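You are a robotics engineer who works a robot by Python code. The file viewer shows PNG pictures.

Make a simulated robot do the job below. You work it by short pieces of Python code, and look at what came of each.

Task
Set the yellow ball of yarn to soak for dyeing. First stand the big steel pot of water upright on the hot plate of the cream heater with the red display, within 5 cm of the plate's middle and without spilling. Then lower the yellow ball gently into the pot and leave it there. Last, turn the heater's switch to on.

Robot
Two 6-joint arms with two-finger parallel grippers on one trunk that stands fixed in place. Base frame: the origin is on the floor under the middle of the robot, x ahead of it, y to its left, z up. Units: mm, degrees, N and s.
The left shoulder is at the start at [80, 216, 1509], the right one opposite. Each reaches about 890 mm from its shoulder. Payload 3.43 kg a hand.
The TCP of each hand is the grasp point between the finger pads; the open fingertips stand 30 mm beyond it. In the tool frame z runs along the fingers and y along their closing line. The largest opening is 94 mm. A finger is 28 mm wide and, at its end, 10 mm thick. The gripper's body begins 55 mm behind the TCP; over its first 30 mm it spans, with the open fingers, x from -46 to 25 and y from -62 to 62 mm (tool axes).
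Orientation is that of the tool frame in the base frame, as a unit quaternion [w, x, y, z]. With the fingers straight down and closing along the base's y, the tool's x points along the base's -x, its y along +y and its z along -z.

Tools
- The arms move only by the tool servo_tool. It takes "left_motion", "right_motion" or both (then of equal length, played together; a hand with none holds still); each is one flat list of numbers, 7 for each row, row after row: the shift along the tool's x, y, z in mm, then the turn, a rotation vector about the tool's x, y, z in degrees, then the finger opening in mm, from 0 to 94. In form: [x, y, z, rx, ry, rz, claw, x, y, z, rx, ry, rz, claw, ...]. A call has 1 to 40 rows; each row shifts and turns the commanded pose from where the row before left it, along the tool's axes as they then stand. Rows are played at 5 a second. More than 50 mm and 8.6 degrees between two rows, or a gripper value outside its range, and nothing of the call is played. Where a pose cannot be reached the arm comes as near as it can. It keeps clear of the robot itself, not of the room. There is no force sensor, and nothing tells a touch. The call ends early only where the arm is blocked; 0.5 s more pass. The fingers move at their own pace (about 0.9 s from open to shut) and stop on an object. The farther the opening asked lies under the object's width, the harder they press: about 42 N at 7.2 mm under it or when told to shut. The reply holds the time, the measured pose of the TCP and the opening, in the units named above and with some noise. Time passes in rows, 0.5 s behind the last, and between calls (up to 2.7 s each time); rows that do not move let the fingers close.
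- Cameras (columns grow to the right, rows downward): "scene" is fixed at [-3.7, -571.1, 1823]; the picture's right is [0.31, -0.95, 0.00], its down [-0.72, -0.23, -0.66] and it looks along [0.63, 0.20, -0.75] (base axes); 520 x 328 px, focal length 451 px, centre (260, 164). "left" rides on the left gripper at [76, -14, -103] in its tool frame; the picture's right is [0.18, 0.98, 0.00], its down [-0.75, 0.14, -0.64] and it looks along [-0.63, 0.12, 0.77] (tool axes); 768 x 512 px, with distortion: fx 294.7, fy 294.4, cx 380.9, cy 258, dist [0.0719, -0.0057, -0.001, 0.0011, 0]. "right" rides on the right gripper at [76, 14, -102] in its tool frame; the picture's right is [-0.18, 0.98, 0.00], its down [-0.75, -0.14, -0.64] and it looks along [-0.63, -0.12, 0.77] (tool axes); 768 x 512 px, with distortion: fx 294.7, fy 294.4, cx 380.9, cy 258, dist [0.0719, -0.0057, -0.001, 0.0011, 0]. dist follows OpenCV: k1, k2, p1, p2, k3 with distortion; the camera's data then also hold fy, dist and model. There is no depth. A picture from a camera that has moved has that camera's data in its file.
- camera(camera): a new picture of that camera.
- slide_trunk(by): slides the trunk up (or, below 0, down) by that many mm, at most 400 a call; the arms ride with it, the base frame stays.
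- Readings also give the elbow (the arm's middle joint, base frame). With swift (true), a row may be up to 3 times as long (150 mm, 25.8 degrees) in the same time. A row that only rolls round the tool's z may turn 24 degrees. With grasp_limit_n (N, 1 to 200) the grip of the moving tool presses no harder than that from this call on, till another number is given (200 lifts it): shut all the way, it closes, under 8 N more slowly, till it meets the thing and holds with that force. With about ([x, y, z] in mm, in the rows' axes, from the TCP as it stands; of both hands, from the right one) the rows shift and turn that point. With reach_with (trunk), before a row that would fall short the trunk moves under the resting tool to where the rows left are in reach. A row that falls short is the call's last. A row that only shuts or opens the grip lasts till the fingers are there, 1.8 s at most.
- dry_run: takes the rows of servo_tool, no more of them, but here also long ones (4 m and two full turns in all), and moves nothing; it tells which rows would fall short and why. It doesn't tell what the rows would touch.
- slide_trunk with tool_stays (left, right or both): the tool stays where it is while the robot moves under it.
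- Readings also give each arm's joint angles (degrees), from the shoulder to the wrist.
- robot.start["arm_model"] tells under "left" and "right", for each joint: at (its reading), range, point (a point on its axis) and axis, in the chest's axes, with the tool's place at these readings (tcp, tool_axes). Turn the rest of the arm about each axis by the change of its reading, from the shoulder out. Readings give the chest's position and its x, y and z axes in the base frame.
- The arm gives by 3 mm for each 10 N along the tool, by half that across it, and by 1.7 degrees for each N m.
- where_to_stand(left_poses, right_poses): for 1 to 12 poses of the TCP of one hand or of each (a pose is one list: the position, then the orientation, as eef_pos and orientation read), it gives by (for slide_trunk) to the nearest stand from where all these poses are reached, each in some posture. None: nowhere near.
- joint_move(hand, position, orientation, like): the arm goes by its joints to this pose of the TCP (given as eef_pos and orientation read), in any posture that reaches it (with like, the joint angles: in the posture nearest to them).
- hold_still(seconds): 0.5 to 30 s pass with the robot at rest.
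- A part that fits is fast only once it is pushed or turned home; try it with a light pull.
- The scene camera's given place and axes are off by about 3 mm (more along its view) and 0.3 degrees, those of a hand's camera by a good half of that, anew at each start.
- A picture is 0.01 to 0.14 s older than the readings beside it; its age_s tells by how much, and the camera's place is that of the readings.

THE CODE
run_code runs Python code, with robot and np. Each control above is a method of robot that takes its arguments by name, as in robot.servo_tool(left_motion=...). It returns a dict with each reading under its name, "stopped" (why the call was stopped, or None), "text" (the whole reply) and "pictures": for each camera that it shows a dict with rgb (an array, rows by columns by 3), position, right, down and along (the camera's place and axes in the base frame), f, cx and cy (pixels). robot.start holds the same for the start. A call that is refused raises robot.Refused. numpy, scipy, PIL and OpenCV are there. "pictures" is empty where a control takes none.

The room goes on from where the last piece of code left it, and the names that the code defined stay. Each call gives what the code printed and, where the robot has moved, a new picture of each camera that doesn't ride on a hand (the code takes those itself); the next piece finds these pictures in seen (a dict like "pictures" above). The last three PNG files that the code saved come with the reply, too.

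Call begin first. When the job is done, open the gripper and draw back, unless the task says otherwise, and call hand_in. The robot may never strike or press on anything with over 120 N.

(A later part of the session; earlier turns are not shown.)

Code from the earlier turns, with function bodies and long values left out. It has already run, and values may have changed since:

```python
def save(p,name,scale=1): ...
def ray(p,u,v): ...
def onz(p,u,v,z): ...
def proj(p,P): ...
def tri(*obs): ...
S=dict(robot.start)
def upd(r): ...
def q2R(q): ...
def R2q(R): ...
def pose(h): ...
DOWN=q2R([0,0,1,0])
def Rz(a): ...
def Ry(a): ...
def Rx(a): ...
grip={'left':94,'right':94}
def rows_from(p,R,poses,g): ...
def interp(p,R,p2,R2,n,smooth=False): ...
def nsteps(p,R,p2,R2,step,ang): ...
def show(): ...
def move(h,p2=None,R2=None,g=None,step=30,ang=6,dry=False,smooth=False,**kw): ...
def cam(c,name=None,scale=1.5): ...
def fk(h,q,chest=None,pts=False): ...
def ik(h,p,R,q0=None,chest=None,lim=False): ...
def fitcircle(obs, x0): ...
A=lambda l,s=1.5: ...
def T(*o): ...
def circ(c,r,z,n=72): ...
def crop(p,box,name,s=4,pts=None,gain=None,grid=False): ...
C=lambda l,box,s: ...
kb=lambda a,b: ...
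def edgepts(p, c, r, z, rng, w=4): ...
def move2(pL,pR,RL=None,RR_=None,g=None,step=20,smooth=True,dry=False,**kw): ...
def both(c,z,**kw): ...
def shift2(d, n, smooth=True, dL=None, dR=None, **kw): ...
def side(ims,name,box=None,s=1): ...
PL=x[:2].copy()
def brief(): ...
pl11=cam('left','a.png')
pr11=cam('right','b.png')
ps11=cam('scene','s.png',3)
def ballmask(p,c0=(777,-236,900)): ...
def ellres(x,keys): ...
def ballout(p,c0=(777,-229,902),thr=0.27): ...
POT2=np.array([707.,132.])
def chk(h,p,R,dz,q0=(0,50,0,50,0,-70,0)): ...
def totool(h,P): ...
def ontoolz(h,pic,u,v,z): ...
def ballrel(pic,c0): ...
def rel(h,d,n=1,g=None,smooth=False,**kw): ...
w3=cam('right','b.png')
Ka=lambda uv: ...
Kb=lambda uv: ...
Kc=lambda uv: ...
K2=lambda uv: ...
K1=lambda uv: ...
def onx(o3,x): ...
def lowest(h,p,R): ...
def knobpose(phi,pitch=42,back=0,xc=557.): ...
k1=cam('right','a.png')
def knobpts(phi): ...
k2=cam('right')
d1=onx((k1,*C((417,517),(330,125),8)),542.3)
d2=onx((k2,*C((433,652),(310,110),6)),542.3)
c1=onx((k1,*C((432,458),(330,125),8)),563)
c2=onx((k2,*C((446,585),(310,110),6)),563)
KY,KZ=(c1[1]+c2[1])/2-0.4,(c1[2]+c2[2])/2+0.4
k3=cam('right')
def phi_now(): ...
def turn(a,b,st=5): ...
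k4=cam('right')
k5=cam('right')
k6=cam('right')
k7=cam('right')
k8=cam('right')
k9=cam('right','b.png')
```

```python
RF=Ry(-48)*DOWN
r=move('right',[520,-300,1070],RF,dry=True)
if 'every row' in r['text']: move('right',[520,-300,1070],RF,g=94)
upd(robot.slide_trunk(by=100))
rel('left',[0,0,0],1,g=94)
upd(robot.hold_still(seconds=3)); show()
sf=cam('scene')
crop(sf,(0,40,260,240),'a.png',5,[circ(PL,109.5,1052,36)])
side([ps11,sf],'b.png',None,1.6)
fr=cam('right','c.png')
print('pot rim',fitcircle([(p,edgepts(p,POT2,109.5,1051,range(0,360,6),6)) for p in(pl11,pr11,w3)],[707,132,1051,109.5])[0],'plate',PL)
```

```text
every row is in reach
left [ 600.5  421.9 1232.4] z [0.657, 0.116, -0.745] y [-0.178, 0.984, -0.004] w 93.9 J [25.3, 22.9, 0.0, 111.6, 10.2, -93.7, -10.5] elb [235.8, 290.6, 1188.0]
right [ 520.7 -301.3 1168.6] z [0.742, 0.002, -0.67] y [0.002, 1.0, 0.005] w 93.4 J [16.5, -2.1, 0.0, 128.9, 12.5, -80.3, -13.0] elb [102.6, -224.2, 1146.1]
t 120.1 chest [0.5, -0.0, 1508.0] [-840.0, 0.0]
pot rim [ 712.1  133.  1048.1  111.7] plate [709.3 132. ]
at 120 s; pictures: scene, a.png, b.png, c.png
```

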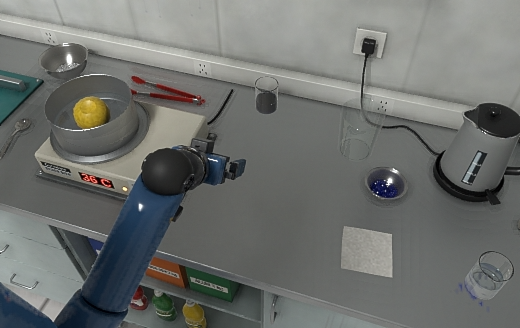

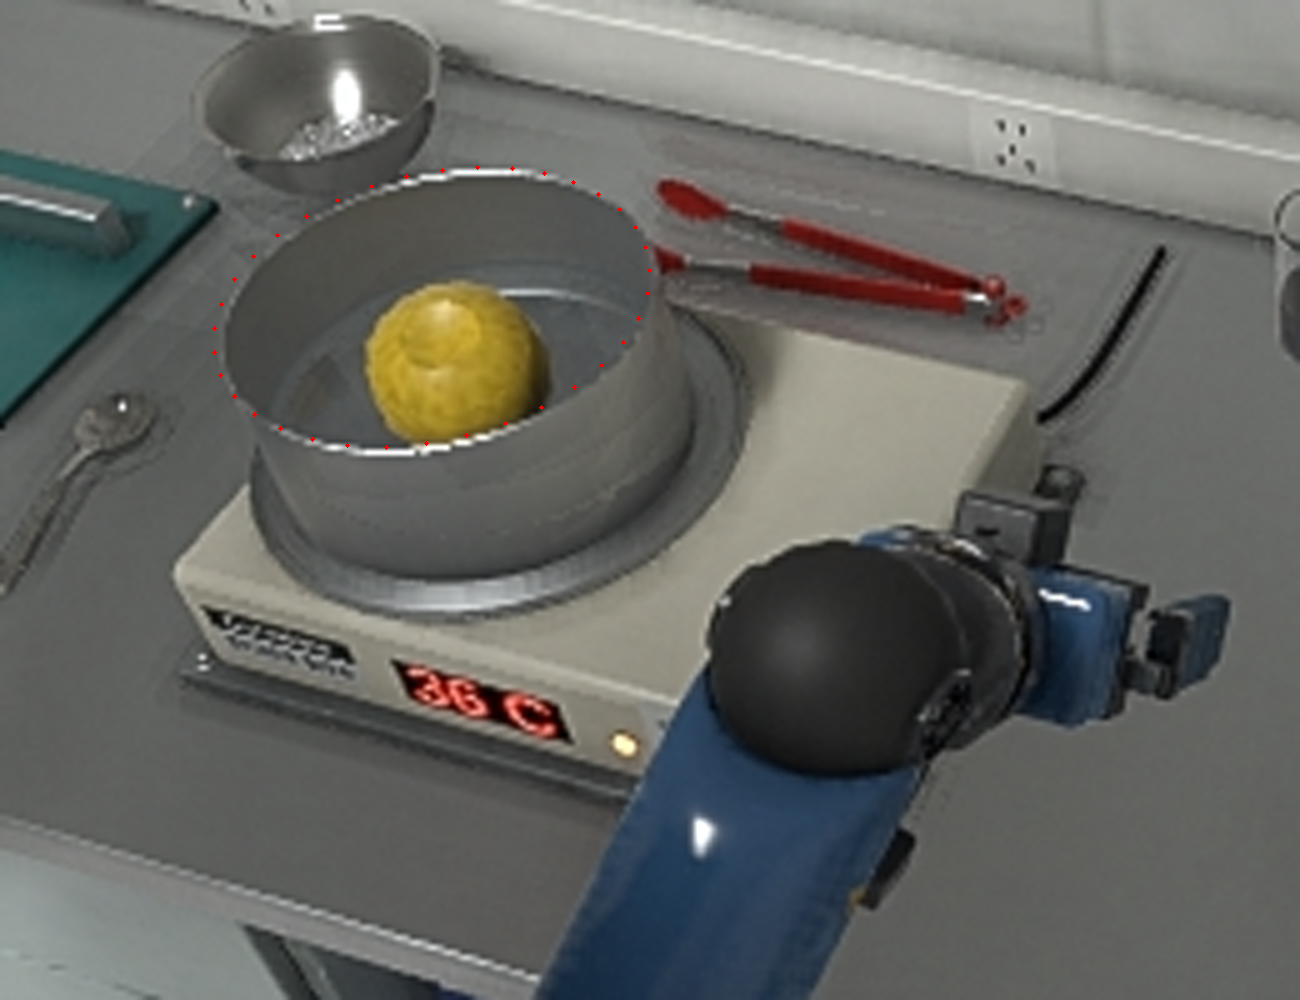

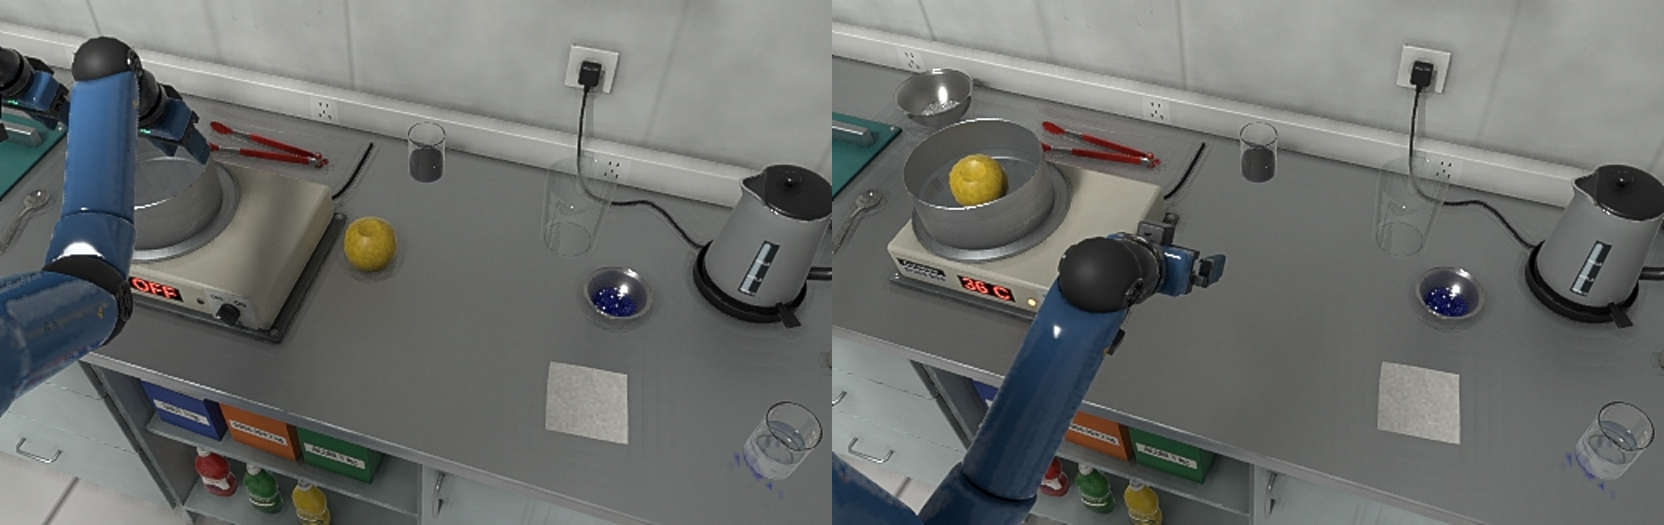

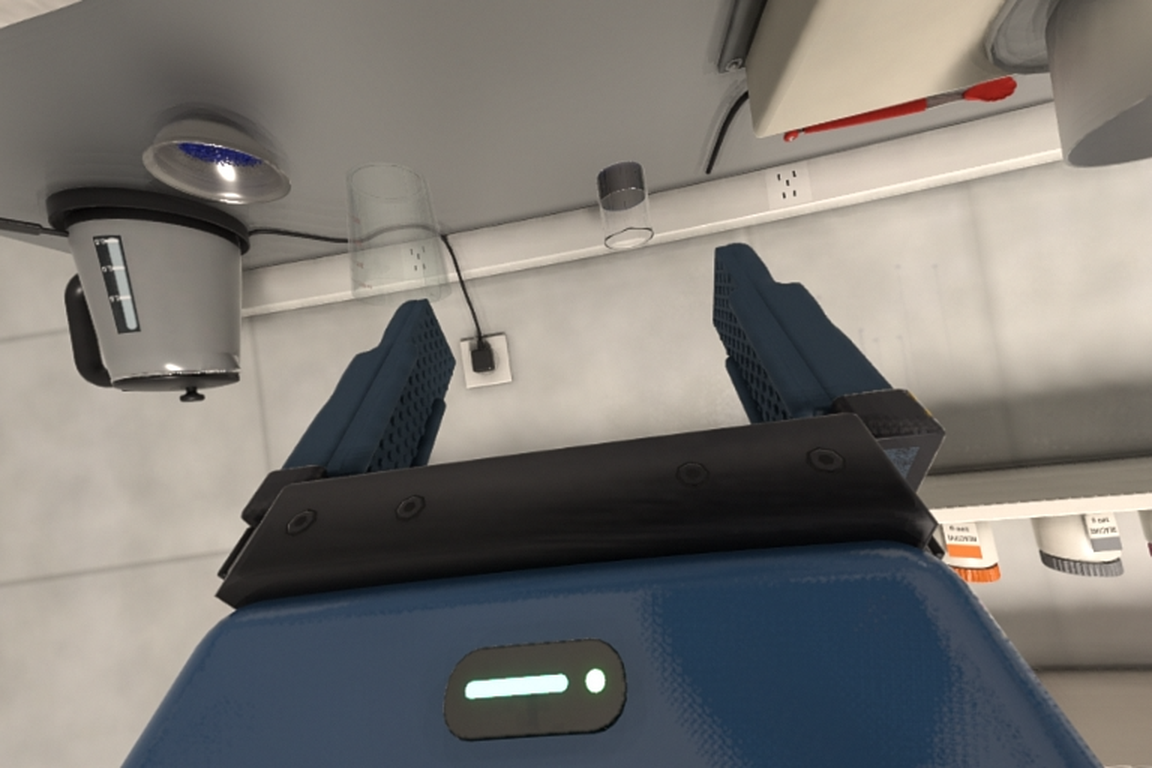

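Request:
hand_in()

```text
Handed in.
```

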